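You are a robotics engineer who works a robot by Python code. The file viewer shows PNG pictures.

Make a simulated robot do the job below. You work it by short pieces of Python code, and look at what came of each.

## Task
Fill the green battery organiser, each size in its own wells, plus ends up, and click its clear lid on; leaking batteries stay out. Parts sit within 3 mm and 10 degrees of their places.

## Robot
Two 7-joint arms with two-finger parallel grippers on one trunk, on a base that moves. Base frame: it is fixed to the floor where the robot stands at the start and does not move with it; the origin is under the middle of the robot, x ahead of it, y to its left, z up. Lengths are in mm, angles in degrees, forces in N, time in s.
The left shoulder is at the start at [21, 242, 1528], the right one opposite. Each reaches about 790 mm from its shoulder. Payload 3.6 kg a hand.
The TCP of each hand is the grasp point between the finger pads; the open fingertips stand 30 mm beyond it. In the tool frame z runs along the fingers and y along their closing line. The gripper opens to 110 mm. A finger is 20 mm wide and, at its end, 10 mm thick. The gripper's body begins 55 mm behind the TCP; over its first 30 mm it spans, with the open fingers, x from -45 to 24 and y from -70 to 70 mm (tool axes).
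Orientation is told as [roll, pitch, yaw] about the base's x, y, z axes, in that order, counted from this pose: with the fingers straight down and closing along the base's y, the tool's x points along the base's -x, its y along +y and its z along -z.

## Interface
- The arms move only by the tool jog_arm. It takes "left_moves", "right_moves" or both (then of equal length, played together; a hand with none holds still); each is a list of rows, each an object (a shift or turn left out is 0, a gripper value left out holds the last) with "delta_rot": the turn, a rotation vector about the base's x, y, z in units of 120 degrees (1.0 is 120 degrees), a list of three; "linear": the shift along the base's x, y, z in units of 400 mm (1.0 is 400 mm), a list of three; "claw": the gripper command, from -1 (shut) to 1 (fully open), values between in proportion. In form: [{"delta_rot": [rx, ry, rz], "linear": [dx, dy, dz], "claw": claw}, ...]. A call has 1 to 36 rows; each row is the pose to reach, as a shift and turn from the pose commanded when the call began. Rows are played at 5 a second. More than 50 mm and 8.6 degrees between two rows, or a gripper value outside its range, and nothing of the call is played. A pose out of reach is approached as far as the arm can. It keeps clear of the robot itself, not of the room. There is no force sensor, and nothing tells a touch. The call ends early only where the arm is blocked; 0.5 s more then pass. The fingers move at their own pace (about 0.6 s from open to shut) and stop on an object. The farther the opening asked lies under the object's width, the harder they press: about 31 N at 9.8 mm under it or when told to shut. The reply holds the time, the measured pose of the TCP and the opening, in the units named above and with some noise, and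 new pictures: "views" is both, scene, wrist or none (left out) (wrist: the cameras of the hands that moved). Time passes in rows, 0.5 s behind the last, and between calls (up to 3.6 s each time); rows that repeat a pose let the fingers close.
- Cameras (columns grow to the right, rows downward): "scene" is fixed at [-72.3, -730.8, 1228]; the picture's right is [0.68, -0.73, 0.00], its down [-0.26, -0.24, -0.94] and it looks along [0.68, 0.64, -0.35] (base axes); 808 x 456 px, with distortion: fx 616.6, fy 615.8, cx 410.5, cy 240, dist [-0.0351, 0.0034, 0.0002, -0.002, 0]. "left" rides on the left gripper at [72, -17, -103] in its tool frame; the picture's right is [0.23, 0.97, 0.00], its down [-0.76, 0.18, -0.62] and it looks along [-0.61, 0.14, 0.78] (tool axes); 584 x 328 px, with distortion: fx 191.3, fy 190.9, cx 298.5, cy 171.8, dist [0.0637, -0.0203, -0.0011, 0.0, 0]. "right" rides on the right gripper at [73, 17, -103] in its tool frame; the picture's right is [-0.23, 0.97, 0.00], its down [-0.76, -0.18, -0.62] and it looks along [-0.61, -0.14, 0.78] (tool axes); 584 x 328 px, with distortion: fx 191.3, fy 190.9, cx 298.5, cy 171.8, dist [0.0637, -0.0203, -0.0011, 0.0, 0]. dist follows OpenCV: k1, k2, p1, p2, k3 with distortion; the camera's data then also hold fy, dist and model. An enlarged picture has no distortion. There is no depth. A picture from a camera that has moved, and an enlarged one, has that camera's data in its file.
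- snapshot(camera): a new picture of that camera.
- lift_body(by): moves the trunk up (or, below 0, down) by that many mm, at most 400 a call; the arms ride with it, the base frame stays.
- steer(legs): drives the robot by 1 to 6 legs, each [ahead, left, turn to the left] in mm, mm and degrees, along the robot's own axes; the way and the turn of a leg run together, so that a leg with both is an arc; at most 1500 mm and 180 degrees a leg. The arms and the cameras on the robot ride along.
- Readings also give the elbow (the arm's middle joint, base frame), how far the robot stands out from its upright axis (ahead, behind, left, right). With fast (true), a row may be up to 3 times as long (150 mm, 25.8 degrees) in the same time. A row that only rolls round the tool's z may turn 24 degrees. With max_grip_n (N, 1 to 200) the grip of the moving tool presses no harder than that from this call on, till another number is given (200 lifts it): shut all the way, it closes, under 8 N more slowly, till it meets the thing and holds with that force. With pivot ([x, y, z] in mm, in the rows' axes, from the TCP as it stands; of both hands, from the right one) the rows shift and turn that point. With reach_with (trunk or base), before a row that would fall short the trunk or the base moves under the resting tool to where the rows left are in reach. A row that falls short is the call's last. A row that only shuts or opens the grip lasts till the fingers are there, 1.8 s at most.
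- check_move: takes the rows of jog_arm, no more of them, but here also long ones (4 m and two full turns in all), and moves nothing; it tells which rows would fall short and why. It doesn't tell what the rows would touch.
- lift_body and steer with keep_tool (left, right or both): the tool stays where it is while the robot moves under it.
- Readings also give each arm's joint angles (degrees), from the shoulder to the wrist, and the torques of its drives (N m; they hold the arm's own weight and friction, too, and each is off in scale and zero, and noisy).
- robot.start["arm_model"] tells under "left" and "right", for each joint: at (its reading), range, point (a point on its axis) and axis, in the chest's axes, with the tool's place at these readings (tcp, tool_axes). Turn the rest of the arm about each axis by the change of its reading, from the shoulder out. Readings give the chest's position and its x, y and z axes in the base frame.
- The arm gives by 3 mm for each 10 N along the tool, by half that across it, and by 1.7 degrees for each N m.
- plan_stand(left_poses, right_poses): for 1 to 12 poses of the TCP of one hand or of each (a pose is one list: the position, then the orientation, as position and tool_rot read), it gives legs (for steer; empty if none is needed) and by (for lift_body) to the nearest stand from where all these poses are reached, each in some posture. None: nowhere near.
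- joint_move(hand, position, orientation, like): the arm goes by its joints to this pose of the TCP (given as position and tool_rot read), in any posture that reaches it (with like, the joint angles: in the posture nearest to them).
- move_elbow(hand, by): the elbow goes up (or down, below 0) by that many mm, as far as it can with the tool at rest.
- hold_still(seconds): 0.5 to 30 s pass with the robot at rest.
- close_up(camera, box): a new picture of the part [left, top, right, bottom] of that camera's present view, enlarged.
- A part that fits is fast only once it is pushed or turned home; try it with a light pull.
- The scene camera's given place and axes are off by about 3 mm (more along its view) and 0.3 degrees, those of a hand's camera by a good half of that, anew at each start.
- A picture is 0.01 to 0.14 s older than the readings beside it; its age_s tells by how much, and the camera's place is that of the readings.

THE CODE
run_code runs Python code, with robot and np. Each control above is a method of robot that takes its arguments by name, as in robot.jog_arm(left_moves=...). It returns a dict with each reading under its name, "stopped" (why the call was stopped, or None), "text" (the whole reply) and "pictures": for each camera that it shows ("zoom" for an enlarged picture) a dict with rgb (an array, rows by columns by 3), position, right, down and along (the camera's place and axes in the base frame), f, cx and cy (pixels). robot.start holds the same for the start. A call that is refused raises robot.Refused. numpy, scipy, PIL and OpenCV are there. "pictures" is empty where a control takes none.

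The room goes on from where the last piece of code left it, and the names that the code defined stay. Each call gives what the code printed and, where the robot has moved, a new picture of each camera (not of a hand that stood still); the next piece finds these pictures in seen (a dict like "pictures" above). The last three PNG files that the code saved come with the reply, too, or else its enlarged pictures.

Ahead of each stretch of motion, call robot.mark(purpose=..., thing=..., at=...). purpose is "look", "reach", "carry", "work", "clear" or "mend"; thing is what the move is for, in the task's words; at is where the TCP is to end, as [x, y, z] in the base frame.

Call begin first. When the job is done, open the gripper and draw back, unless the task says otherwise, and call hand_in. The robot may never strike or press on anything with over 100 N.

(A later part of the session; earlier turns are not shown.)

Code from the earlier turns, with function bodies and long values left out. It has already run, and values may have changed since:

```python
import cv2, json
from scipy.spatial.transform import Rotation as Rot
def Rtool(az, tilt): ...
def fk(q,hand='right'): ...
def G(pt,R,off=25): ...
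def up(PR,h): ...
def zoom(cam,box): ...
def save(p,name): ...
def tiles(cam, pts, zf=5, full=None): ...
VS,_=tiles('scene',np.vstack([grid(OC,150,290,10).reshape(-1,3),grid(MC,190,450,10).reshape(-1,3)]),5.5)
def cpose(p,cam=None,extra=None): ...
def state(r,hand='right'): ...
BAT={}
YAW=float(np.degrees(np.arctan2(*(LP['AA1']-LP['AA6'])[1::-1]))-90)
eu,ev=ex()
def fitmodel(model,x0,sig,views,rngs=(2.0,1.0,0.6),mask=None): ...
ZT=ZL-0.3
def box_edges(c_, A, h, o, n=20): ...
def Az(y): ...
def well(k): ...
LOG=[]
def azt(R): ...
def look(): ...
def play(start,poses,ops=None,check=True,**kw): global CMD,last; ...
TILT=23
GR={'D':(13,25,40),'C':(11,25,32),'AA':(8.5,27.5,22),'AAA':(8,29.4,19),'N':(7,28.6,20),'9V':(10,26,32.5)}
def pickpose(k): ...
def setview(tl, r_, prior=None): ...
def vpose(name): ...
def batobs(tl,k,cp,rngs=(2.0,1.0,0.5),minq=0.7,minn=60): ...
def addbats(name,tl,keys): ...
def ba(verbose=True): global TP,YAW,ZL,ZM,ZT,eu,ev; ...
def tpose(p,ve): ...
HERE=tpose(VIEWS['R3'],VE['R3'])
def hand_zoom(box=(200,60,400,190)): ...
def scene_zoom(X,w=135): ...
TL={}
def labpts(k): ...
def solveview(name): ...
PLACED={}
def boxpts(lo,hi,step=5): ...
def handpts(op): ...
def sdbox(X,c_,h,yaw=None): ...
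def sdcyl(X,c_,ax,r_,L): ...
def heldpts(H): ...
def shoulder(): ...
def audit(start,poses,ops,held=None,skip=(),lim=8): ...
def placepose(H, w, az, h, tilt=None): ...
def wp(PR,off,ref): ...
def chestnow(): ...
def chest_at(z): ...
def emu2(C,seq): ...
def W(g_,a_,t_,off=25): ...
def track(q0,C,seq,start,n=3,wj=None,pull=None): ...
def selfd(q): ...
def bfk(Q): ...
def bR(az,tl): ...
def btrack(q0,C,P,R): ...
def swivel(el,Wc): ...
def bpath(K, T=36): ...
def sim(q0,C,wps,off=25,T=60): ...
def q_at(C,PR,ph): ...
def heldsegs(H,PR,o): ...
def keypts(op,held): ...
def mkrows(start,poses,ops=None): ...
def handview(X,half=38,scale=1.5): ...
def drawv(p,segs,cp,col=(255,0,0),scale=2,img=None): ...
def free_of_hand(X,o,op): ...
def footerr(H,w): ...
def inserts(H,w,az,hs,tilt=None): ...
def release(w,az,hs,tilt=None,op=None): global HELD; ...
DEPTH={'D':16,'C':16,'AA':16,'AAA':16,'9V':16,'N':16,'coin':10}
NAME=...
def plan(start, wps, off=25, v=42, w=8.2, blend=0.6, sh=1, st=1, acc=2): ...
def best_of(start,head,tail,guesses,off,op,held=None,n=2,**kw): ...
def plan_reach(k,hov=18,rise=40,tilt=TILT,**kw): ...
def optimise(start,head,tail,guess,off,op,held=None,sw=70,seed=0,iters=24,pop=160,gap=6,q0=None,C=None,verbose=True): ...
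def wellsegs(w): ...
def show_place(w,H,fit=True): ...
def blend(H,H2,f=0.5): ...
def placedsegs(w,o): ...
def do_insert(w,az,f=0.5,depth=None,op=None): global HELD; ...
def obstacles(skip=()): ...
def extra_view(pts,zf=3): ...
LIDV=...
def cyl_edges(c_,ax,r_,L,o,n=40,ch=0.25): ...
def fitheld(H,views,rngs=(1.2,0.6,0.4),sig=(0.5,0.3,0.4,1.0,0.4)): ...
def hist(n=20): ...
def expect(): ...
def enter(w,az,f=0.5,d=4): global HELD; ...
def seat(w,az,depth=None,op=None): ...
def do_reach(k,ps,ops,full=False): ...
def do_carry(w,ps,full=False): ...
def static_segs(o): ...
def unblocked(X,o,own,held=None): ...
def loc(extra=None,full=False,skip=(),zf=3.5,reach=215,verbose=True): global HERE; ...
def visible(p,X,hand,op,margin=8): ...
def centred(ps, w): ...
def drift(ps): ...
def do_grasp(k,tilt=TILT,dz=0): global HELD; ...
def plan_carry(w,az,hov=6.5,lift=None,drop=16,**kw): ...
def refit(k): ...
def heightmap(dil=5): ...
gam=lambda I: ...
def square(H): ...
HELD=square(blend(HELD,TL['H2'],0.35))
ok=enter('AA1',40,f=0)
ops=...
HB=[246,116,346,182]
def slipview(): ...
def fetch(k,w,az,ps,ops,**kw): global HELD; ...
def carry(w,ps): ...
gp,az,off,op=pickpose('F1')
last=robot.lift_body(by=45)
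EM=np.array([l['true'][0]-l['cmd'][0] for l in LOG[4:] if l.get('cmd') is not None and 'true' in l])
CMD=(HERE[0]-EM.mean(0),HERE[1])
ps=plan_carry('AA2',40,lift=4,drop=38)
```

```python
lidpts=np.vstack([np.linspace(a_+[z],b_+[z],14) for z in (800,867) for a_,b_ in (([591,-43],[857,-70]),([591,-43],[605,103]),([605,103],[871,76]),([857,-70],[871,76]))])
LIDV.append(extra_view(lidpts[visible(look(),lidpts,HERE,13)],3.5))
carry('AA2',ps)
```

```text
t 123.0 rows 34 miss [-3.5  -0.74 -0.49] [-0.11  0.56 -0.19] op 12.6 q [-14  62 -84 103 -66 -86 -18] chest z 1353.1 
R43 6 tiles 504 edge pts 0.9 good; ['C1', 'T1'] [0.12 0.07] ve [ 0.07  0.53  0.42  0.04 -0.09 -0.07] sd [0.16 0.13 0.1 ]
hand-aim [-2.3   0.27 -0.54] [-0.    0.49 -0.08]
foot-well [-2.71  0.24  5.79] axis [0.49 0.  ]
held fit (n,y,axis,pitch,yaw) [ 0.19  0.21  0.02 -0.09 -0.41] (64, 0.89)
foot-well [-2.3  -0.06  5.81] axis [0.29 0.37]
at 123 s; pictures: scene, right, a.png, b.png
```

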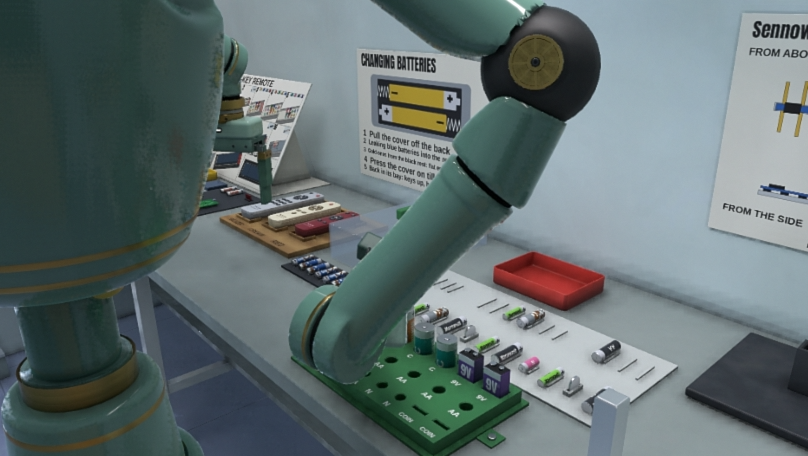

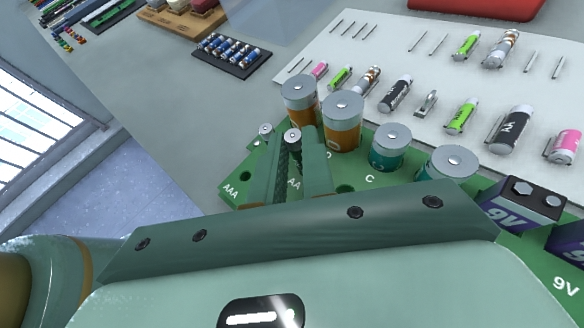

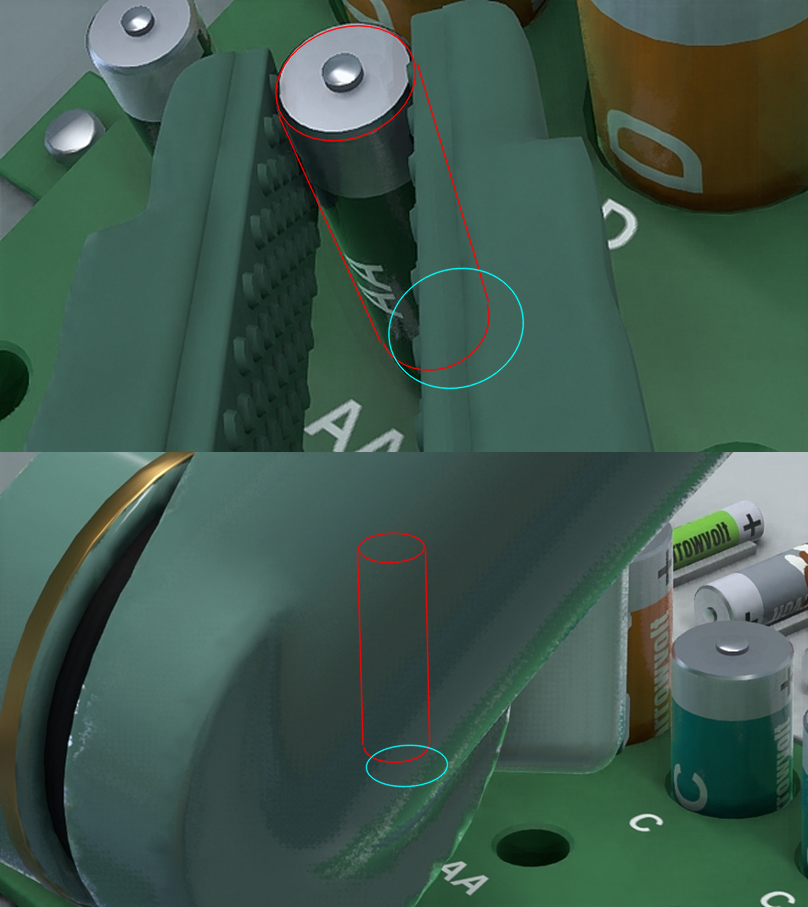

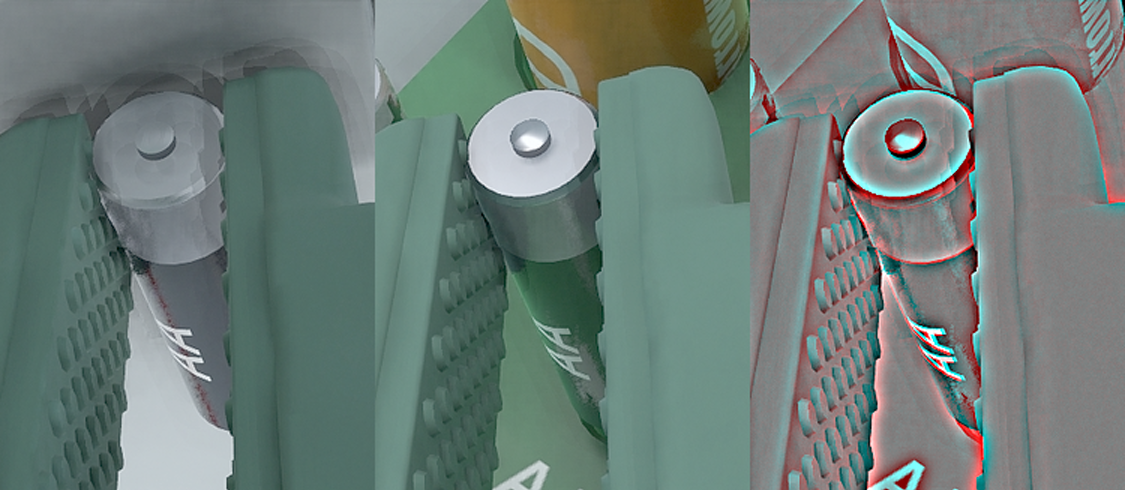

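```python
def emean(kind):
    E=[l['true'][0]-l['cmd'][0] for l in LOG[4:] if l.get('cmd') is not None and 'true' in l and (azt(l['true'][1])[1]>40)==(kind=='place')]
    return np.mean(E[-14:],0)
print(emean('place'),emean('pick'))
def expect():
    l=LOG[-1];return -0.25*(l['true'][0]-l['cmd'][0]-emean('place' if azt(l['true'][1])[1]>40 else 'pick'))
def drift(ps):
    l=LOG[-1];de=emean('place' if azt(ps[-1][1])[1]>40 else 'pick')-(l['true'][0]-l['cmd'][0]);n=len(ps)
    return [(p-de*min(1,max(0,(i-2)/(n*0.6))),r_) for i,(p,r_) in enumerate(ps)]
print(expect())
def finish(w,az,nxt,f=0.3,hov=17,**kw):
    global HELD
    HELD=square(blend(HELD,TL['H2'],f));footerr(HELD,w)
    if not enter(w,az,f=0): return None,None
    seat(w,az,**kw)
    if nxt is None: return None,None
    ps,ops=plan_reach(nxt,hov=hov);ps=centred(ps,w);print(robot.check_move(right_moves=mkrows(HERE,ps[:36]))['text']);return ps,ops
ps,ops=finish('AA2',40,'F5')
```

```text
[-1.56 -0.36 -0.07] [-0.25 -0.34  0.62]
[ 0.39 -0.07  0.06]
foot-well [-2.68  0.26  5.8 ] axis [0.51 0.02]
t 124.3 rows 5 miss [ 1.48 -0.49  1.04] [ 0.08 -0.06  0.36] op 12.6 q [-13  61 -84 100 -67 -85 -17] chest z 1353.0 
R44 5 tiles 493 edge pts 0.9 good; ['C1', 'T1'] [0.06 0.08] ve [-0.2   0.64 -0.98  0.03 -0.04 -0.17] sd [0.15 0.12 0.1 ]
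hand-aim [-0.27 -0.52  2.34] [ 0.08 -0.15  0.48] torques [ 1.19  1.34  0.42 -0.74  0.3  -0.11 -0.14]
foot-well [-0.27 -0.28 -1.58] axis [-0.15 -0.08]
held fit (n,y,axis,pitch,yaw) [ 0.69  0.1   0.25 -0.38 -0.26] (65, 0.89)
foot-well [ 0.24 -0.23 -1.33] axis [-0.03  0.37]
slip 0.57 DOUBT
at 124 s; pictures: scene, right, a.png
```

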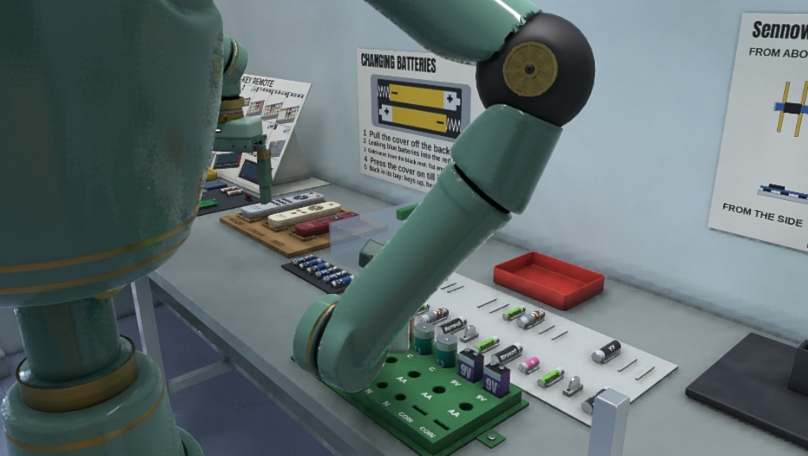

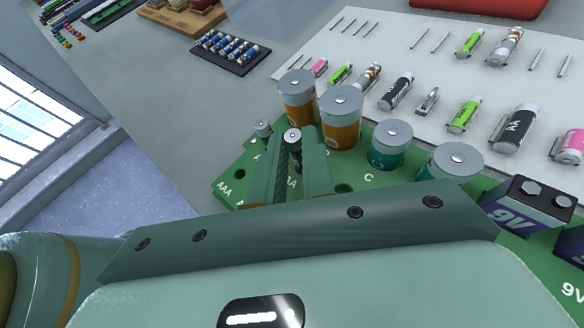

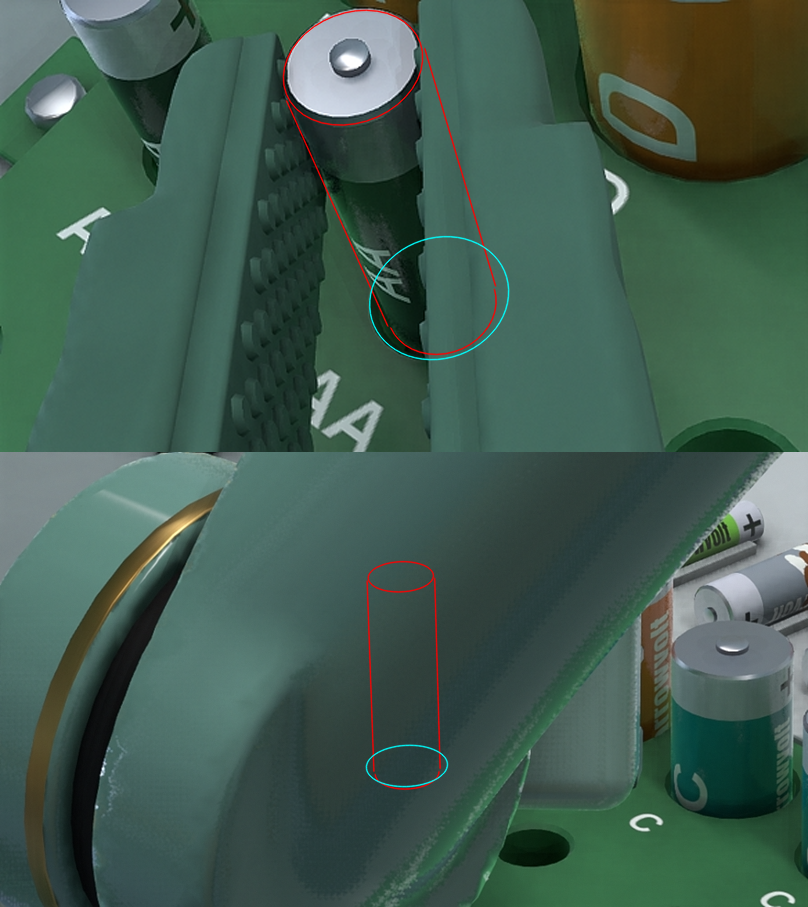

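```python
def force(i=-1,j=-2,tip=None):
    l=LOG[i];C=chestnow();p,r_,pts,axs=fk(l['q']);tip=p+r_@(np.array([-30,0,42.]) if tip is None else tip)
    J=np.cross(axs,tip-pts)@C[1].T/1000;dt=np.array(l['tq'])-LOG[j]['tq'];w_=1/np.array([.7,.7,.5,.5,.12,.12,.08])
    A=J*w_[:,None];F=-np.linalg.solve(A.T@A+np.eye(3)/4**2,A.T@(dt*w_));return F,J[4:6].round(2).tolist()
for i in range(-1,-26,-1):
    if 'tq' in LOG[i] and 'tq' in LOG[i-1] and 'true' in LOG[i] and 'true' in LOG[i-1] and azt(LOG[i]['true'][1])[1]>40 and azt(LOG[i-1]['true'][1])[1]>40: print(LOG[i]['t'],LOG[i]['op'],force(i,i-1)[0])
print(force()[1])
```

```text
124.3 12.6 [-2.05  1.06  0.57]
105.6 22.1 [ 1.06 -0.58  0.4 ]
104.1 13.1 [-0.52  1.48 -0.86]
93.4 29.5 [-0.06 -0.52  1.19]
92.0 25.2 [-0.57  0.28 -0.29]
81.4 29.4 [ 0.45 -0.22  0.38]
79.8 25.3 [-0.67 -0.33  0.29]
69.1 31.9 [ 1.24  1.02 -0.5 ]
66.9 24.7 [-1.01 -0.31  0.59]
[[0.04, -0.17, -0.13], [-0.12, -0.01, -0.17]]
at 124 s; pictures: none, as the robot has not moved
```

```python
def enter(w,az,f=0,d=4.5):
    global HELD
    if f: HELD=blend(HELD,TL['H2'],f)
    H=HELD;P,R=HERE;h0=(P+R@(H['c']-H['ax']*H['L']/2))[2]-ZT
    ps=inserts(H,w,az,[min(h0-1.2,4),2,0.2,-2,-d]);aim=ps[-1];de=expect();ps=[(p-de,r_) for p,r_ in ps]
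    robot.mark(purpose='carry',thing=NAME[H['ty']],at=placepose(H,w,az,-DEPTH[H['ty']])[0].tolist())
    play(HERE,ps,check=False)
    loc(extra=aim[0]+heldpts(H)@aim[1].T,skip=tuple(PLACED))
    dp=HERE[0]-aim[0];dr=Rot.from_matrix(HERE[1]@aim[1].T).as_rotvec(degrees=True);F=force()[0];print('hand-aim',dp,dr,'force',F)
    show_place(w,H);H2=TL['H2'];slip=np.linalg.norm((H2['c']-H2['ax']*H['L']/2)-(H['c']-H['ax']*H['L']/2))
    ok=dp[2]<2.5 and np.linalg.norm(F)<4.5 and np.abs(dr).max()<0.9 and slip<1.8;print('slip',round(slip,2),'OK' if ok else 'DOUBT');return ok
seat('AA2',40)
ps,ops=plan_reach('F5',hov=17);ps=centred(ps,'AA2');print(robot.check_move(right_moves=mkrows(HERE,ps[:36]))['text'])
```

```text
t 126.1 rows 6 miss [ 1.83 -1.07 -1.73] [-0.38 -0.11 -0.19] op 22.0 q [-13  59 -83  97 -67 -85 -16] chest z 1353.1 
R45 7 tiles 471 edge pts 0.89 good; ['D1', 'C1', 'T1'] [0.03 0.1  0.04] ve [-0.31 -0.04  0.34 -0.02 -0.06 -0.14] sd [0.14 0.11 0.09]
hand-aim [ 1.66 -0.13 -1.82] [-0.42 -0.13 -0.05]
[22.7, 22.7, 22.7, 22.7] cost 22.7 {'parts': [14.4, 6.4, 1.8, 0.0, 0.0, 0.0, 0.2, 0.0], 'marg': [51, 67, 63, 12, 53, 77, 60], 'cam': 85, 'sp': 15, 'sw': 77, 'clear': 11.4, 'q': [27, 63, -63, 82, 110, -81, -112]} [[458, -213, 897, 29, 53], [489, -219, 891, 16, 31], [514, -235, 875, -1, -6]]
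rows 17 d 299 492 close: {('finger', 'AA2'): (2.3, 2)}
every row is in reach
at 126 s; pictures: scene, right, b.png
```

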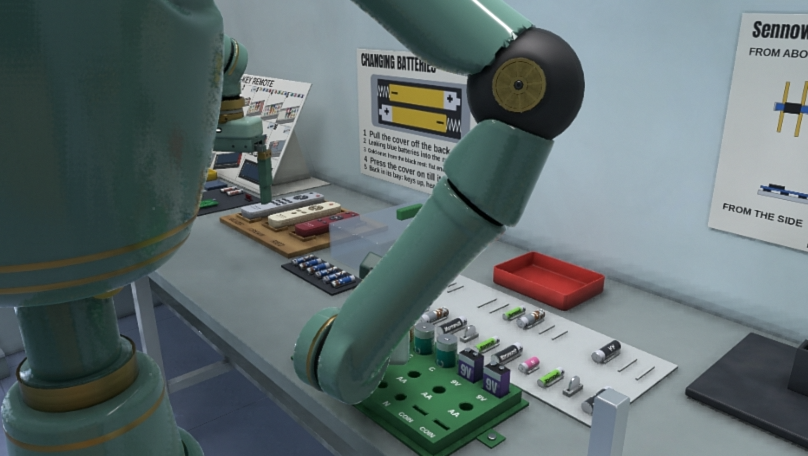

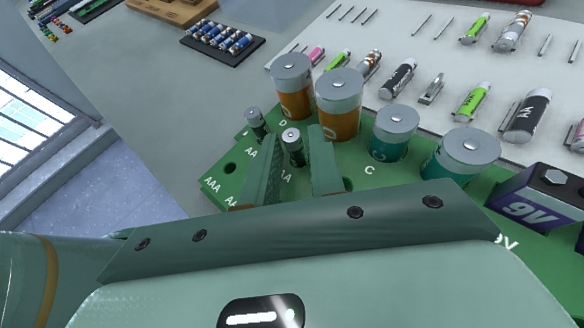

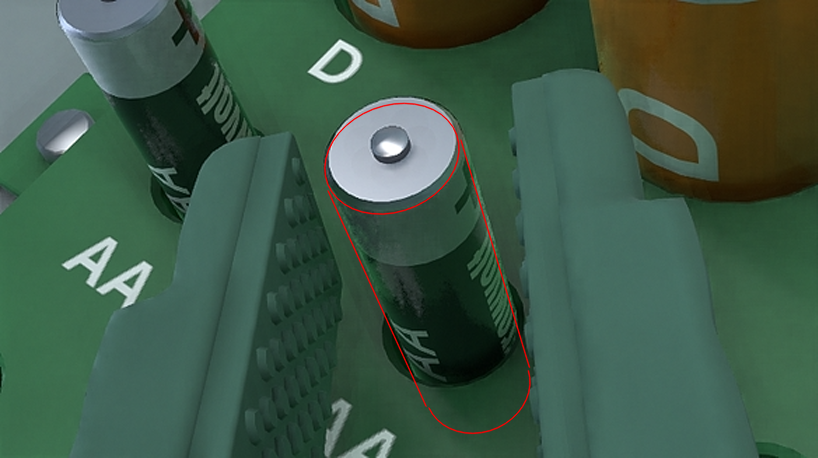

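```python
ps=fetch('F5','AA3',40,ps,ops,drop=30)
def check_placed(keys=None,show=True):
    keys=keys or list(PLACED);o=cpose(VS[0])['position']
    tl,_=tiles('scene',np.vstack([np.vstack(placedsegs(w,o))[::3] for w in keys]),5.5);out={}
    for w in keys:
        ty,r_,L,zb=PLACED[w];c0=np.r_[well(w)[:2],zb+L/2]
        def mdl(x,o):
            c_=c0+x
            if ty=='9V': return box_edges(c_,Az(YAW),np.array([8.35,12.85,22.4]),o)
            return cyl_edges(c_,eu,10,3.2,o) if ty=='coin' else cyl_edges(c_,np.array([0,0,1.]),r_,L,o)
        try: x,q=fitmodel(mdl,[0,0,0],[.4,.4,3],[(tl,None)],(2.2,1.0,0.5),mask=lambda X,o,t_:X[2]>ZT+(6 if ty!='coin' else 2) and unblocked(X[None],o,w)[0]);out[w]=x;print(w,x,q)
        except Exception as e: print(w,'no fit')
    return tl,out
tl,_=check_placed()
```

```text
t 129.8 rows 17 miss [ 0.28 -1.32 -1.08] [-0.2  -0.13 -0.28] op 22.0 q [  25   63  -62   82  109  -81 -111] chest z 1353.1 
R46 8 tiles 582 edge pts 0.85 good; [] [] ve [-1.09  0.27 -0.32 -0.08  0.07 -0.03] sd [0.12 0.14 0.08]
hand-aim [-0.58 -0.6  -0.98] [-0.14 -0.07 -0.2 ]
refit F5 [-0.29 -0.12] (123, 0.91)
t 131.4 rows 6 miss [ 0.51  0.69 -0.79] [-0.24 -0.11 -0.29] op 13.1 q [  26   61  -64   78  108  -79 -113] chest z 1353.4 
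R47 9 tiles 516 edge pts 0.91 good; [] [] ve [ 0.23  0.44 -0.03 -0.06  0.08 -0.06] sd [0.12 0.13 0.08]
hand-aim [-0.38  0.5   0.3 ] [-0.19 -0.09 -0.2 ]
in hand [-13.82   0.47  34.64] [ 0.92 -0.   -0.39]
held fit (n,y,axis,pitch,yaw) [-0.01  0.19 -0.07 -0.01 -0.15] (75, 0.91)
[23.6, 23.6, 23.9, 23.9] cost 23.6 {'parts': [14.4, 6.7, 1.8, 0.0, 0.0, 0.3, 0.5, 0.0], 'marg': [47, 65, 63, 16, 54, 73, 58], 'cam': 80, 'sp': 16, 'sw': 87, 'clear': 13.8, 'q': [-17, 65, -83, 98, -68, -90, -10]} [[524, -248, 868, -2, -3], [513, -245, 891, 18, 38], [456, -259, 921, 31, 57]]
rows 17 d 316 502 close: {('finger', 'table'): (5.6, 1), ('held', 'table'): (3.5, 1), ('held', 'org'): (6.5, 17)}
insertion: rows 3 d 436 457 close: {}
every row is in reach
D1 [ 0.24 -0.24  0.16] (66, 0.85)
D2 [-0.29  0.24  0.77] (77, 0.91)
C1 [-0.32  0.31  0.89] (75, 0.85)
C2 [-0.21  0.28  0.93] (77, 0.79)
V1 [ 0.06 -0.02  0.19] (49, 0.94)
V2 [-0.17  0.3   0.32] (48, 0.96)
AA1 [ 0.12 -0.06  1.25] (76, 0.8)
AA2 [ 0.28 -0.25  1.05] (79, 0.77)
at 131 s; pictures: scene, right, c.png
```

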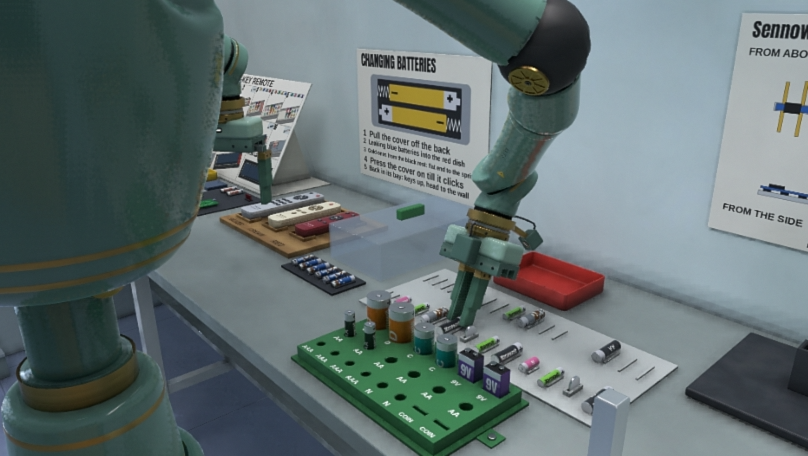

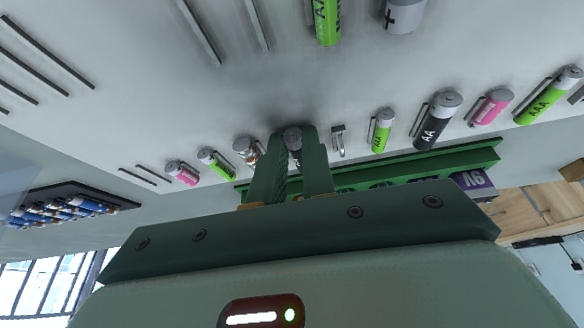

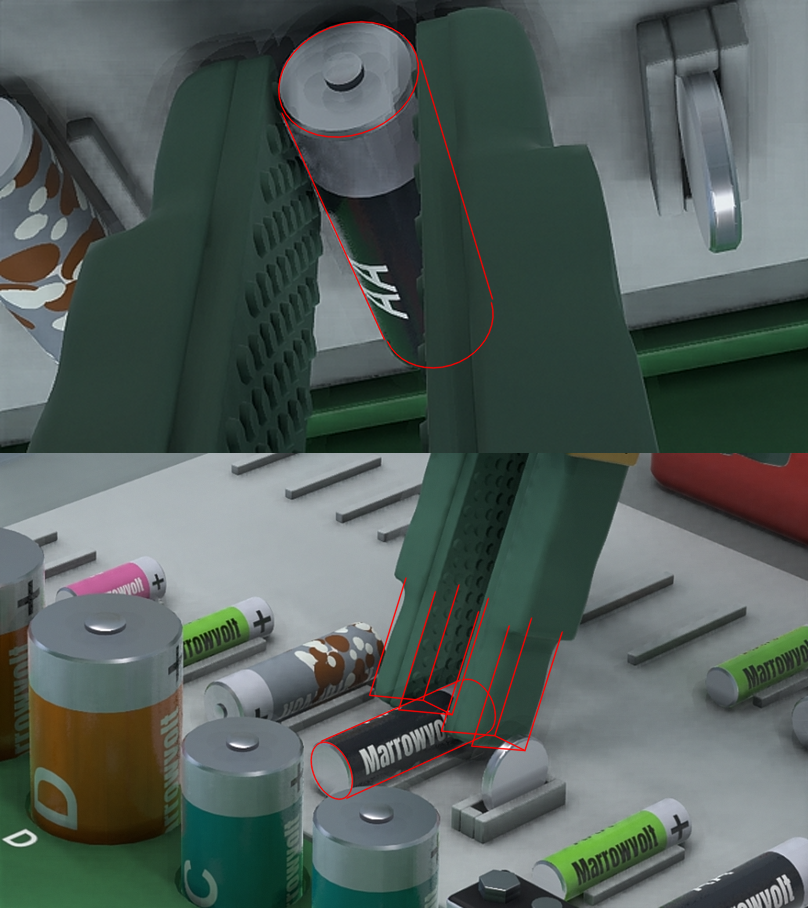

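```python
def seat(w,az,depth=None,op=None):
    H=HELD;d=depth or DEPTH[H['ty']]-1.3;de=expect()
    P,R=HERE;h0=(P+R@(H['c']-H['ax']*H['L']/2))[2]-ZT
    hs=[x for x in(h0-3,h0-7.5) if x>-d+2]+[-d+1.2,-d]
    ps=inserts(H,w,az,hs);aim=ps[-1];ps=[(p-de,r_) for p,r_ in ps];op=op or GR[H['ty']][2]
    play(HERE,ps+[ps[-1]]*2,[0]*(len(ps)+1)+[op],check=False)
    PLACED[w]=(H['ty'],H['r'],H['L']+0.9,ZT-DEPTH[H['ty']]);globals()['HELD']=None
    loc(skip=tuple(PLACED),extra=np.vstack(placedsegs(w,look()['position']))[::3])
    print('hand-aim',HERE[0]-aim[0],Rot.from_matrix(HERE[1]@aim[1].T).as_rotvec(degrees=True))
    cp=TL['pose'];h=handview(well(w)+[0,0,(H['L']-16)*0.6],32)
    save(drawv(h,placedsegs(w,cp['position']),cp,scale=1.0),'d.png')
def put(w,az,nxt,ps,**kw):
    carry(w,ps);H=HELD;H2=TL['H2'];slip=np.linalg.norm((H2['c']-H2['ax']*H['L']/2)-(H['c']-H['ax']*H['L']/2))
    assert abs(last['right_opening']-(2*H['r']-1.25))<1.0 and slip<1.6,slip
    return finish(w,az,nxt,**kw)
ps,ops=put('AA3',40,'F8',ps)
```

```text
t 135.3 rows 17 miss [ 0.65 -0.71 -1.74] [-0.1  -0.14  0.05] op 13.1 q [-18  65 -82  98 -69 -89 -10] chest z 1353.4 
R48 6 tiles 472 edge pts 0.9 good; ['C2', 'AA1', 'T1', 'T2'] [0.12 0.   0.06 0.04] ve [ 0.1   0.8  -0.54 -0.05 -0.03 -0.08] sd [0.17 0.12 0.08]
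hand-aim [ 0.96 -0.96 -1.08] [-0.17 -0.12  0.04]
foot-well [ 1.05 -1.1   5.41] axis [-0.12  0.17]
held fit (n,y,axis,pitch,yaw) [ 0.46  0.13  0.13 -1.48 -0.21] (71, 0.86)
foot-well [ 0.8  -1.67  5.56] axis [0.88 1.29]
foot-well [ 0.92 -1.21  5.45] axis [0.22 0.46]
t 136.5 rows 5 miss [-0.09  1.76  1.35] [-0.17 -0.06 -0.08] op 13.1 q [-17  63 -84  96 -68 -90  -9] chest z 1350.9 
R49 6 tiles 501 edge pts 0.9 good; ['C2', 'AA1', 'T1', 'T2'] [0.16 0.02 0.08 0.02] ve [ 0.49  1.09 -0.65  0.   -0.07 -0.06] sd [0.16 0.11 0.07]
hand-aim [-0.41  0.64  1.03] [-0.15 -0.08  0.02] force [ 0.27 -0.74 -0.23]
foot-well [-0.35  0.51 -3.48] axis [-0.08  0.15]
held fit (n,y,axis,pitch,yaw) [ 0.29  0.05  0.03 -1.42 -0.33] (75, 0.77)
foot-well [-0.7  -0.14 -3.44] axis [0.79 1.31]
slip 0.74 OK
t 138.0 rows 6 miss [ 1.88 -0.09 -0.95] [ 0.2   0.28 -0.12] op 22.2 q [-16  62 -83  93 -69 -89  -7] chest z 1350.9 
R50 7 tiles 512 edge pts 0.89 good; ['C2', 'AA1', 'T1', 'T2'] [0.13 0.06 0.07 0.03] ve [ 0.17  0.77 -0.3  -0.05 -0.06 -0.09] sd [0.15 0.1  0.07]
hand-aim [ 0.66  0.08 -0.78] [ 0.16  0.32 -0.02]
[24.7, 24.7, 24.8, 24.8] cost 24.7 {'parts': [14.3, 7.1, 1.8, 0.0, 0.0, 1.4, 0.3, 0.0], 'marg': [48, 56, 63, 13, 48, 73, 43], 'cam': 80, 'sp': 18, 'sw': 78, 'clear': 21.5, 'q': [16, 72, -58, 79, 115, -75, -128]} [[471, -262, 903, 28, 49], [500, -273, 900, 18, 31], [517, -312, 878, 0, -9]]
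rows 17 d 305 501 close: {('finger', 'AA3'): (3.6, 2)}
every row is in reach
at 138 s; pictures: scene, right, b.png, a.png, d.png
```

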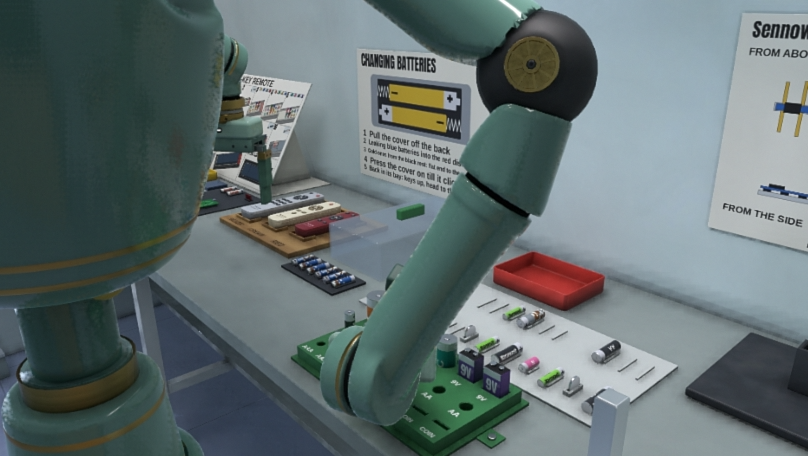

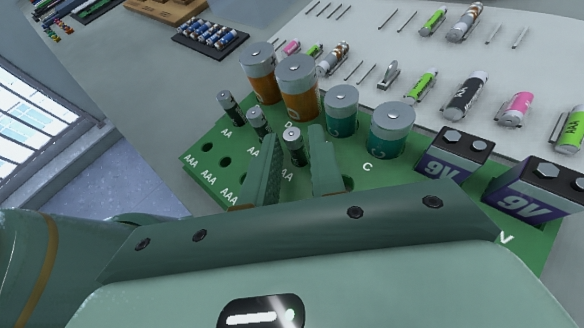

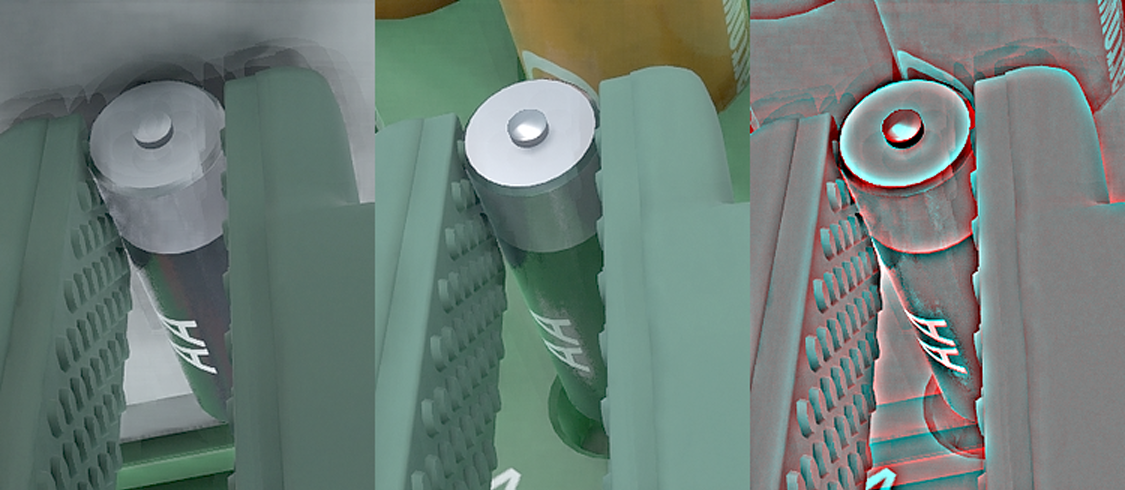

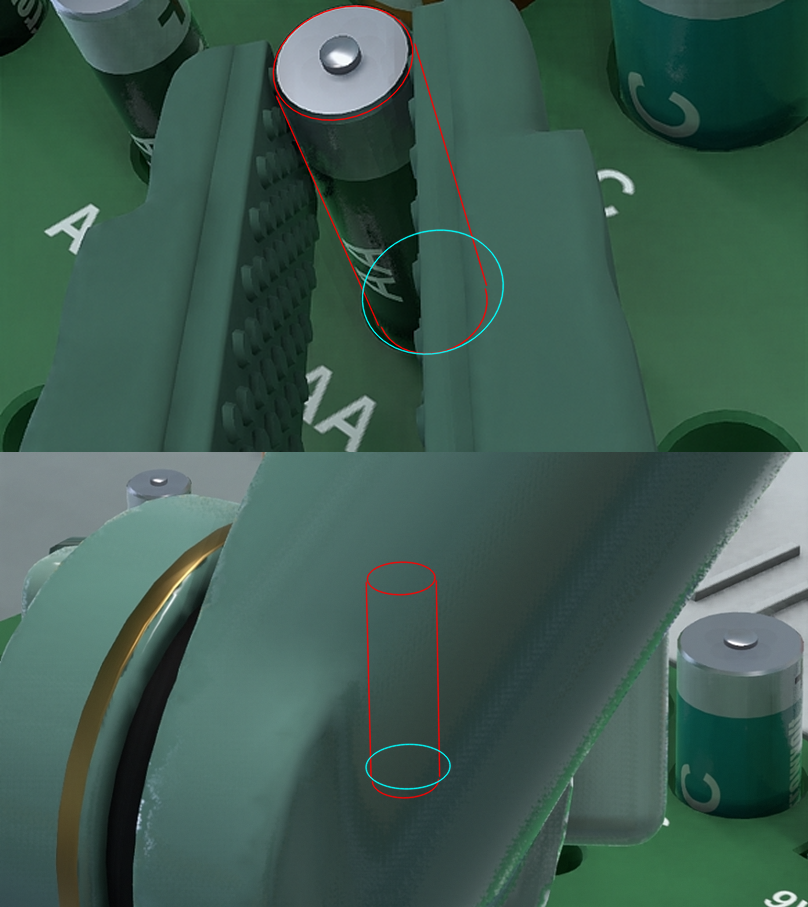

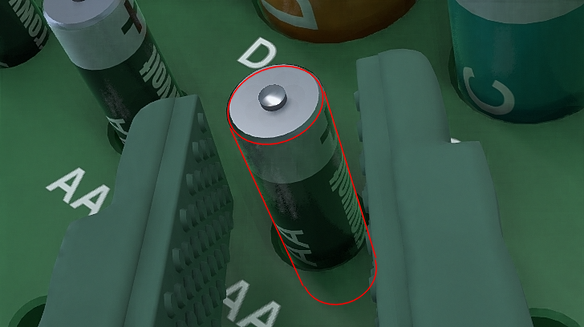

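```python
ps=fetch('F8','AA4',40,ps,ops,drop=26)
ps,ops=put('AA4',40,'B9',ps,f=0.15)
```

```text
t 141.8 rows 17 miss [-1.63  0.02  0.97] [ 0.24 -0.16  0.08] op 22.2 q [  14   72  -57   79  114  -74 -128] chest z 1350.9 
R51 6 tiles 585 edge pts 0.86 good; [] [] ve [-0.4   0.57 -0.5  -0.07  0.07  0.01] sd [0.11 0.12 0.07]
hand-aim [-1.16  0.32  0.62] [ 0.18 -0.1   0.11]
refit F8 [-0.24 -0.04] (119, 0.87)
t 143.4 rows 6 miss [ 0.49  0.33 -0.01] [-0.12  0.15 -0.04] op 13.0 q [  14   69  -57   74  113  -75 -130] chest z 1350.9 
R52 9 tiles 537 edge pts 0.87 good; [] [] ve [-0.15 -0.59 -0.24 -0.05  0.07 -0.03] sd [0.11 0.11 0.07]
hand-aim [ 0.62  0.12 -0.39] [-0.19  0.19  0.07]
in hand [-14.87   0.06  34.48] [ 0.92  0.   -0.39]
held fit (n,y,axis,pitch,yaw) [ 0.1   0.02  0.13  0.01 -0.01] (73, 0.92)
[25.1, 25.1, 25.4, 25.4] cost 25.1 {'parts': [14.4, 7.5, 1.8, 0.0, 0.0, 1.1, 0.4, 0.0], 'marg': [43, 57, 64, 14, 49, 69, 42], 'cam': 77, 'sp': 18, 'sw': 86, 'clear': 17.3, 'q': [-21, 67, -82, 95, -70, -93, -2]} [[519, -300, 875, -4, -5], [509, -272, 903, 20, 38], [440, -284, 919, 34, 58]]
rows 17 d 311 513 close: {('finger', 'table'): (4.9, 1), ('held', 'table'): (3.3, 1), ('held', 'org'): (6.5, 17)}
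insertion: rows 3 d 450 470 close: {}
every row is in reach
t 147.2 rows 17 miss [-1.21 -1.6   0.23] [0.25 0.07 0.13] op 13.0 q [-20  67 -84  94 -69 -94  -1] chest z 1352.8 
R53 6 tiles 424 edge pts 0.88 good; ['V1', 'AA1', 'AA2', 'T1', 'T2', 'T3'] [0.05 0.07 0.03 0.06 0.02 0.04] ve [-0.07  0.43  0.02  0.01 -0.02  0.  ] sd [0.14 0.14 0.07]
hand-aim [-0.09 -0.08  1.22] [0.29 0.04 0.14]
foot-well [-0.17  0.23  7.79] axis [ 0.04 -0.29]
held fit (n,y,axis,pitch,yaw) [ 0.18  0.01  0.1  -0.07 -0.19] (58, 0.91)
foot-well [0.02 0.2  7.9 ] axis [-0.03 -0.1 ]
foot-well [-0.16  0.24  7.81] axis [ 0.05 -0.28]
t 148.6 rows 5 miss [ 0.45 -1.18 -0.92] [ 0.06 -0.15  0.11] op 13.0 q [-19  65 -84  91 -69 -94  -1] chest z 1352.8 
R54 6 tiles 470 edge pts 0.88 good; ['V1', 'AA1', 'AA2', 'T1', 'T2', 'T3', 'T4'] [0.08 0.08 0.05 0.06 0.03 0.08 0.02] ve [-0.91 -0.36  0.2  -0.04  0.06 -0.09] sd [0.13 0.12 0.07]
hand-aim [ 0.14 -0.2  -0.19] [-0.06 -0.22  0.12] force [-1.09  0.87  1.08]
foot-well [ 0.3  -0.21 -4.64] axis [-0.22  0.06]
held fit (n,y,axis,pitch,yaw) [ 0.11  0.02  0.09 -0.51 -0.18] (60, 0.9)
foot-well [ 0.2  -0.47 -4.55] axis [0.06 0.52]
slip 0.29 OK
t 150.0 rows 6 miss [ 1.04  0.36 -1.27] [ 0.1  -0.13 -0.29] op 22.1 q [-19  63 -84  88 -70 -93   0] chest z 1352.8 
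R55 7 tiles 477 edge pts 0.86 good; ['V1', 'AA1', 'AA2', 'T1', 'T2', 'T3', 'T4'] [0.03 0.08 0.02 0.09 0.04 0.06 0.04] ve [ 0.93  1.11 -0.23 -0.03 -0.02 -0.02] sd [0.12 0.11 0.07]
hand-aim [ 0.54 -0.36 -1.37] [ 0.11 -0.09 -0.22]
[45.5, 45.5, 45.5, 45.5] cost 45.5 {'parts': [32.1, 8.1, 2.2, 2.3, 0.0, 0.1, 0.7, 0.0], 'marg': [29, 53, 63, 16, 91, 55, 47], 'cam': 65, 'sp': 15, 'sw': 83, 'clear': 17.3, 'q': [-25, 83, -39, 91, 16, -22, 114]} [[435, -317, 886, 12, 58], [464, -342, 881, -42, 39], [511, -345, 863, -162, -8]]
rows 35 d 317 472 close: {('finger', 'AA4'): (3.1, 1)}
every row is in reach
at 150 s; pictures: scene, right, b.png, a.png, d.png
```

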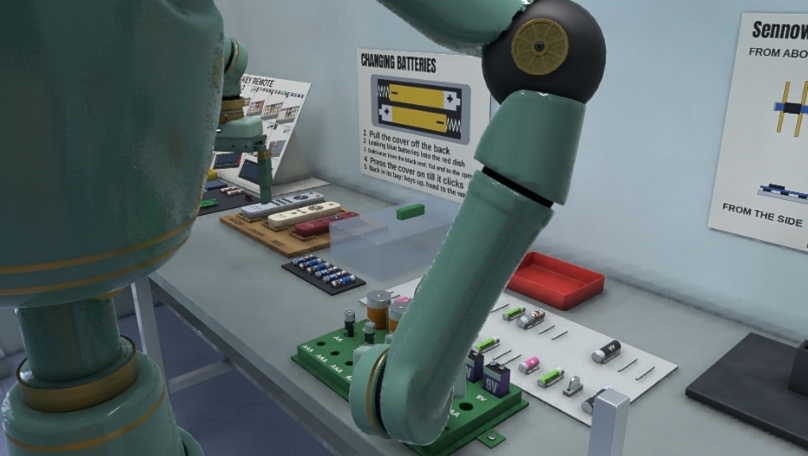

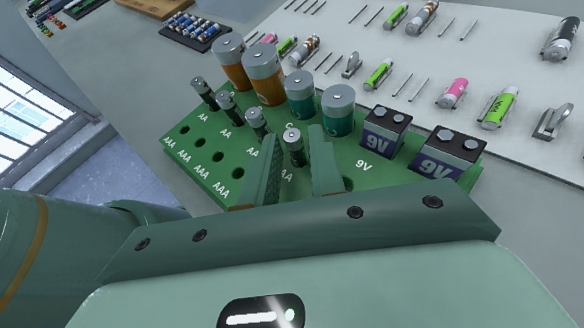

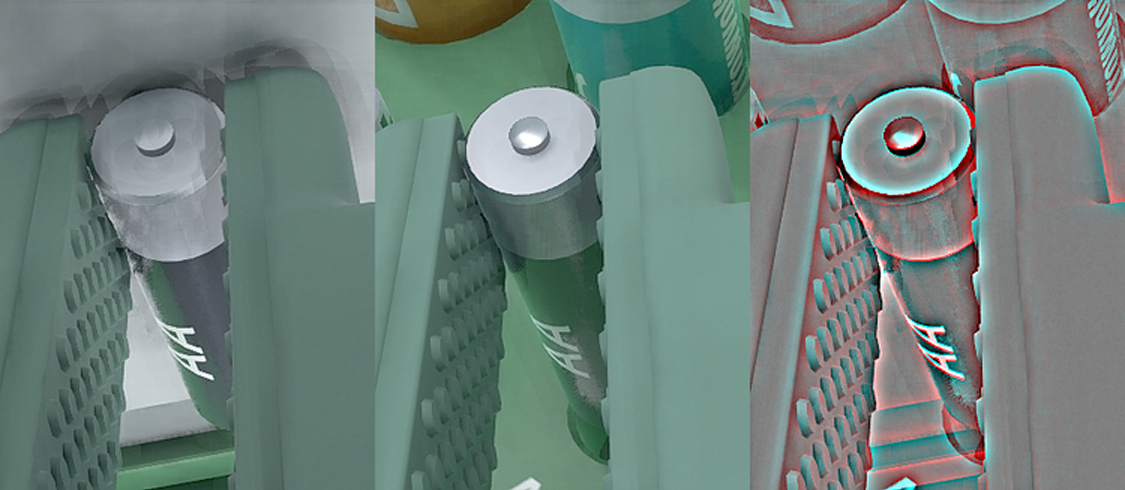

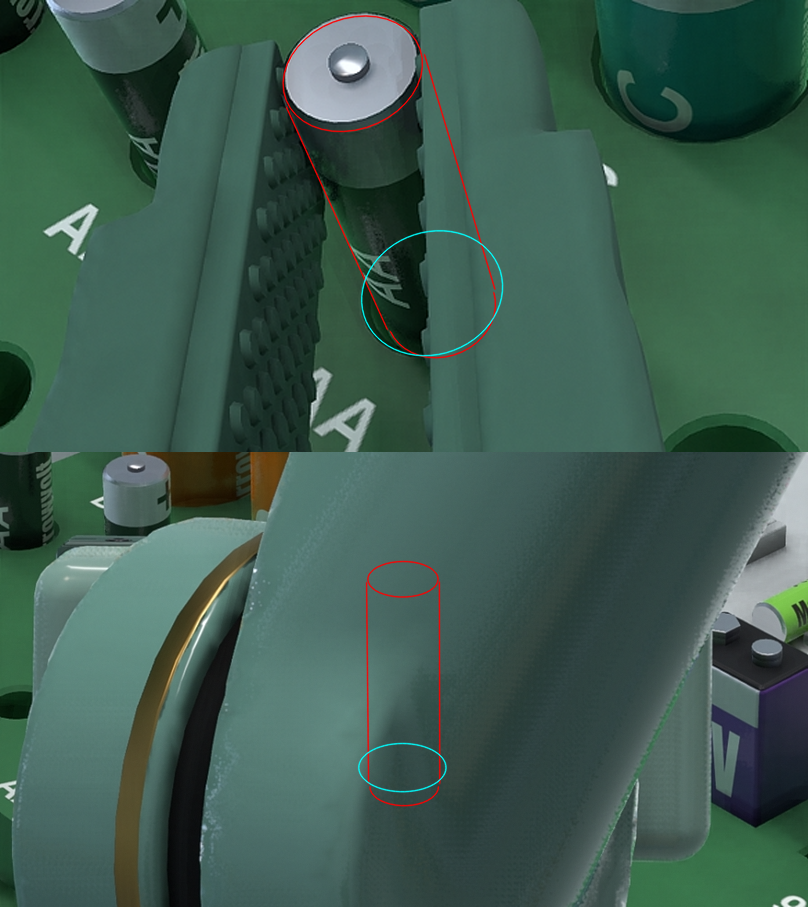

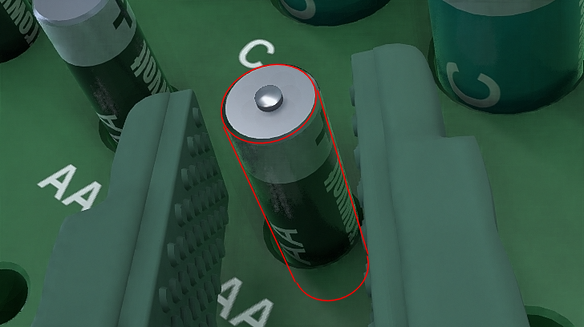

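```python
gp,az,off,op=pickpose('B9');aim=G(gp,Rtool(az,-TILT),off);audit(ps[-1],[aim],op,lim=14)
Q=track(last['right_joint angles'],chestnow(),ps+[aim,up(aim,35)],HERE);print(Q[-9:].round(0))
assert Q[:,5].max()<-12 and np.abs(np.diff(Q[:-1],axis=0)).max()<22
ps=fetch('B9','AA5',35,ps,ops,drop=26)
```

```text
rows 1 d 461 473 close: {('finger', 'table'): (1.9, 1), ('finger', 'B9'): (3.8, 1)}
[[-34.  93. -31. 114.  46. -32.  73.]
 [-32.  94. -35. 112.  36. -28.  88.]
 [-30.  93. -38. 107.  25. -24. 102.]
 [-27.  92. -41. 102.  16. -23. 115.]
 [-26.  89. -41.  97.  12. -22. 122.]
 [-25.  85. -41.  93.  14. -22. 117.]
 [-23.  84. -41.  91.  15. -22. 115.]
 [-20.  80. -42.  88.  17. -22. 110.]
 [-27.  88. -39.  95.  12. -23. 122.]]
t 157.5 rows 35 miss [-0.77  0.24 -1.24] [-0.35 -0.16 -0.13] op 22.1 q [-22  84 -43  92  13 -23 118] chest z 1353.3 
R56 5 tiles 312 edge pts 0.96 good; [] [] ve [ 0.34  1.14  0.37 -0.01  0.07  0.04] sd [0.15 0.13 0.11]
hand-aim [-0.73  0.07 -1.56] [-0.22 -0.2  -0.17]
refit B9 [0.07 0.02] (116, 0.97)
t 159.0 rows 6 miss [ 0.34 -0.56 -0.31] [0.11 0.27 0.3 ] op 13.0 q [-19  80 -45  88  16 -21 111] chest z 1353.3 
R57 8 tiles 279 edge pts 0.91 good; [] [] ve [ 0.52  0.69 -0.47 -0.    0.05 -0.04] sd [0.15 0.12 0.11]
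hand-aim [ 0.48 -0.18  0.19] [0.09 0.18 0.39]
in hand [-13.85  -0.08  34.5 ] [ 0.92  0.01 -0.39]
held fit (n,y,axis,pitch,yaw) [-0.1  -0.09  0.09 -0.07  0.09] (78, 0.91)
[45.3, 45.3, 45.3, 45.3] cost 45.3 {'parts': [31.4, 8.4, 1.9, 3.1, 0.0, 0.0, 0.0, 0.0], 'marg': [19, 50, 87, 14, 87, 67, 53], 'cam': 75, 'sp': 14, 'sw': 75, 'clear': 15.6, 'q': [-40, 63, -60, 89, -76, -91, 4]} [[531, -353, 873, -161, -8], [482, -369, 905, -28, 41], [441, -347, 917, 20, 61]]
rows 34 d 307 474 close: {('finger', 'table'): (5.5, 1), ('held', 'table'): (3.5, 1), ('held', 'org'): (6.5, 34)}
insertion: rows 3 d 470 489 close: {}
every row is in reach
at 159 s; pictures: scene, right, c.png
```

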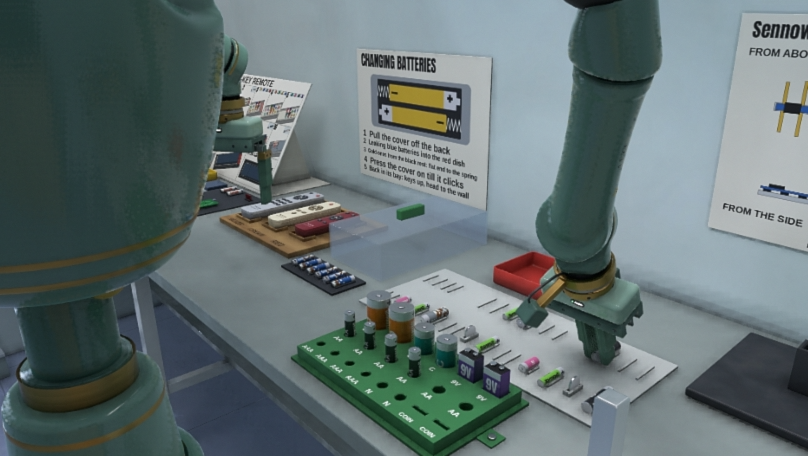

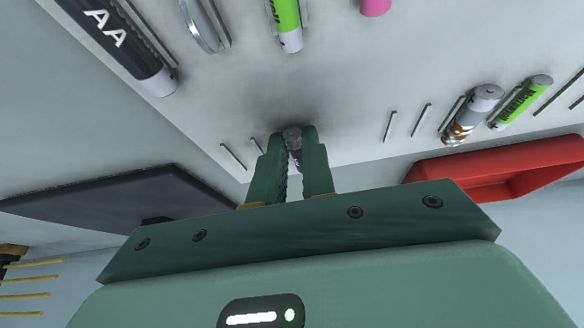

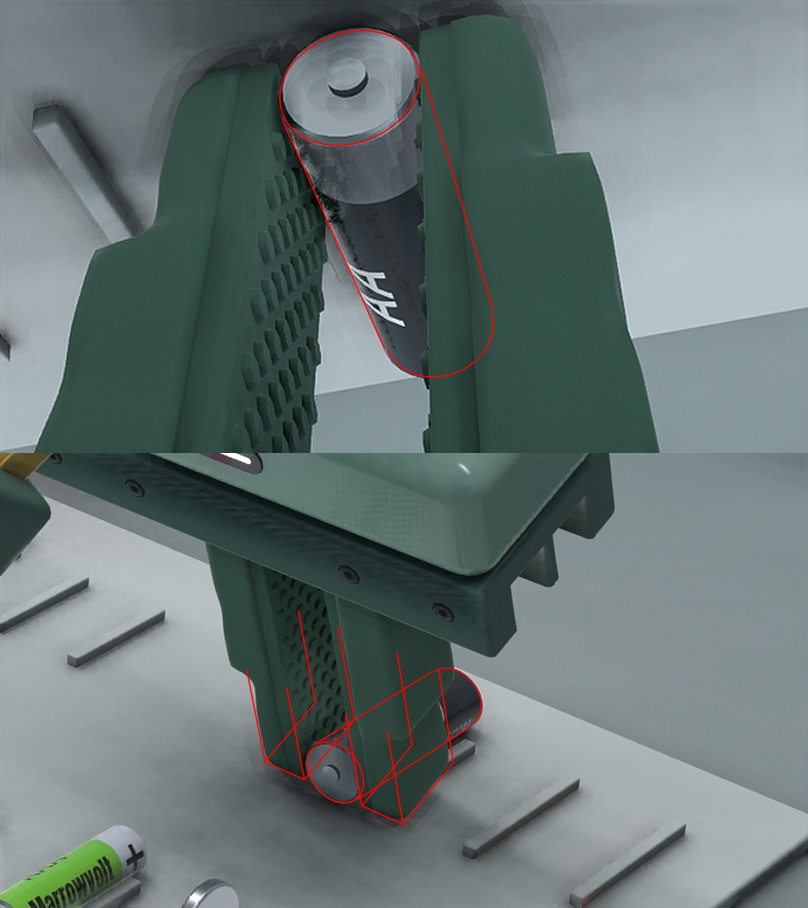

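```python
def postgap(ps):
    C=chestnow();Q=track(last['right_joint angles'],C,ps,HERE);out=[]
    for q in Q:
        _,_,pts,_=fk(q);X=np.linspace(pts[3],pts[5],12)@C[1].T+C[0];out.append(sdbox(X,np.array([331,-580,870.]),[22,22,85]).min()-55)
    return round(min(out))
print('post gap',postgap(ps+inserts(HELD,'AA5',35,[-16])));assert postgap(ps)>20
ps,ops=put('AA5',35,'F12',ps,f=0.15)
if ps: print('post gap',postgap(ps))
```

```text
post gap 63
t 166.6 rows 34 miss [ 0.09 -1.18 -0.02] [-0.07  0.25 -0.26] op 13.0 q [-38  64 -63  89 -74 -93   4] chest z 1352.9 
R58 6 tiles 497 edge pts 0.88 good; ['V2', 'AA1', 'AA2', 'AA3', 'T1', 'T2', 'T3', 'T4', 'N1'] [0.05 0.06 0.04 0.05 0.09 0.05 0.03 0.03 0.03] ve [-0.64  0.16  0.12  0.   -0.04 -0.06] sd [0.11 0.14 0.06]
hand-aim [ 0.18 -0.36  0.26] [-0.07  0.29 -0.17]
foot-well [-0.02 -0.48  6.63] axis [0.29 0.07]
held fit (n,y,axis,pitch,yaw) [ 0.57 -0.03  0.19 -1.4  -0.34] (76, 0.84)
foot-well [-0.23 -0.88  6.84] axis [1.24 1.15]
foot-well [-0.07 -0.52  6.66] axis [0.46 0.19]
t 168.1 rows 5 miss [ 0.28 -0.26 -1.36] [ 0.14  0.09 -0.21] op 13.0 q [-37  62 -63  86 -75 -92   6] chest z 1352.9 
R59 7 tiles 507 edge pts 0.89 good; ['V2', 'AA1', 'AA2', 'AA3', 'T1', 'T2', 'T3', 'T4', 'N1'] [0.06 0.06 0.03 0.02 0.11 0.06 0.07 0.02 0.04] ve [-0.34  0.08 -0.86 -0.04 -0.06 -0.03] sd [0.1  0.13 0.06]
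hand-aim [-0.38 -0.07  0.28] [ 0.17  0.13 -0.21] force [-0.23 -0.31  0.28]
foot-well [-0.44  0.   -4.22] axis [ 0.13 -0.17]
held fit (n,y,axis,pitch,yaw) [ 0.25  0.02  0.04 -0.83 -0.14] (78, 0.71)
foot-well [-0.63 -0.28 -4.18] axis [0.73 0.42]
slip 0.34 OK
t 169.5 rows 6 miss [ 0.15  1.06 -1.11] [-0.07 -0.16  0.33] op 22.2 q [-35  60 -64  83 -77 -91   6] chest z 1352.9 
R60 6 tiles 526 edge pts 0.89 good; ['V2', 'AA1', 'AA2', 'AA3', 'T1', 'T2', 'T3', 'T4', 'N1'] [0.04 0.07 0.05 0.03 0.1  0.07 0.07 0.01 0.01] ve [ 0.7   0.36 -0.61 -0.07  0.01 -0.02] sd [0.1  0.12 0.06]
hand-aim [ 1.14  0.69 -0.61] [-0.2  -0.07  0.31]
[29.4, 38.1, 199.5, 199.9] cost 29.4 {'parts': [15.2, 8.8, 2.5, 0.0, 0.0, 3.1, 0.0, 0.0], 'marg': [25, 55, 83, 24, 37, 69, 18], 'cam': 77, 'sp': 24, 'sw': 70, 'clear': 19.5, 'q': [-7, 73, -38, 61, 123, -75, -154]} [[471, -331, 885, 23, 51], [516, -336, 865, 9, 28], [508, -357, 858, -2, -6]]
rows 18 d 353 547 close: {('finger', 'AA5'): (3.8, 2)}
every row is in reach
post gap 64
at 170 s; pictures: scene, right, b.png, a.png, d.png
```

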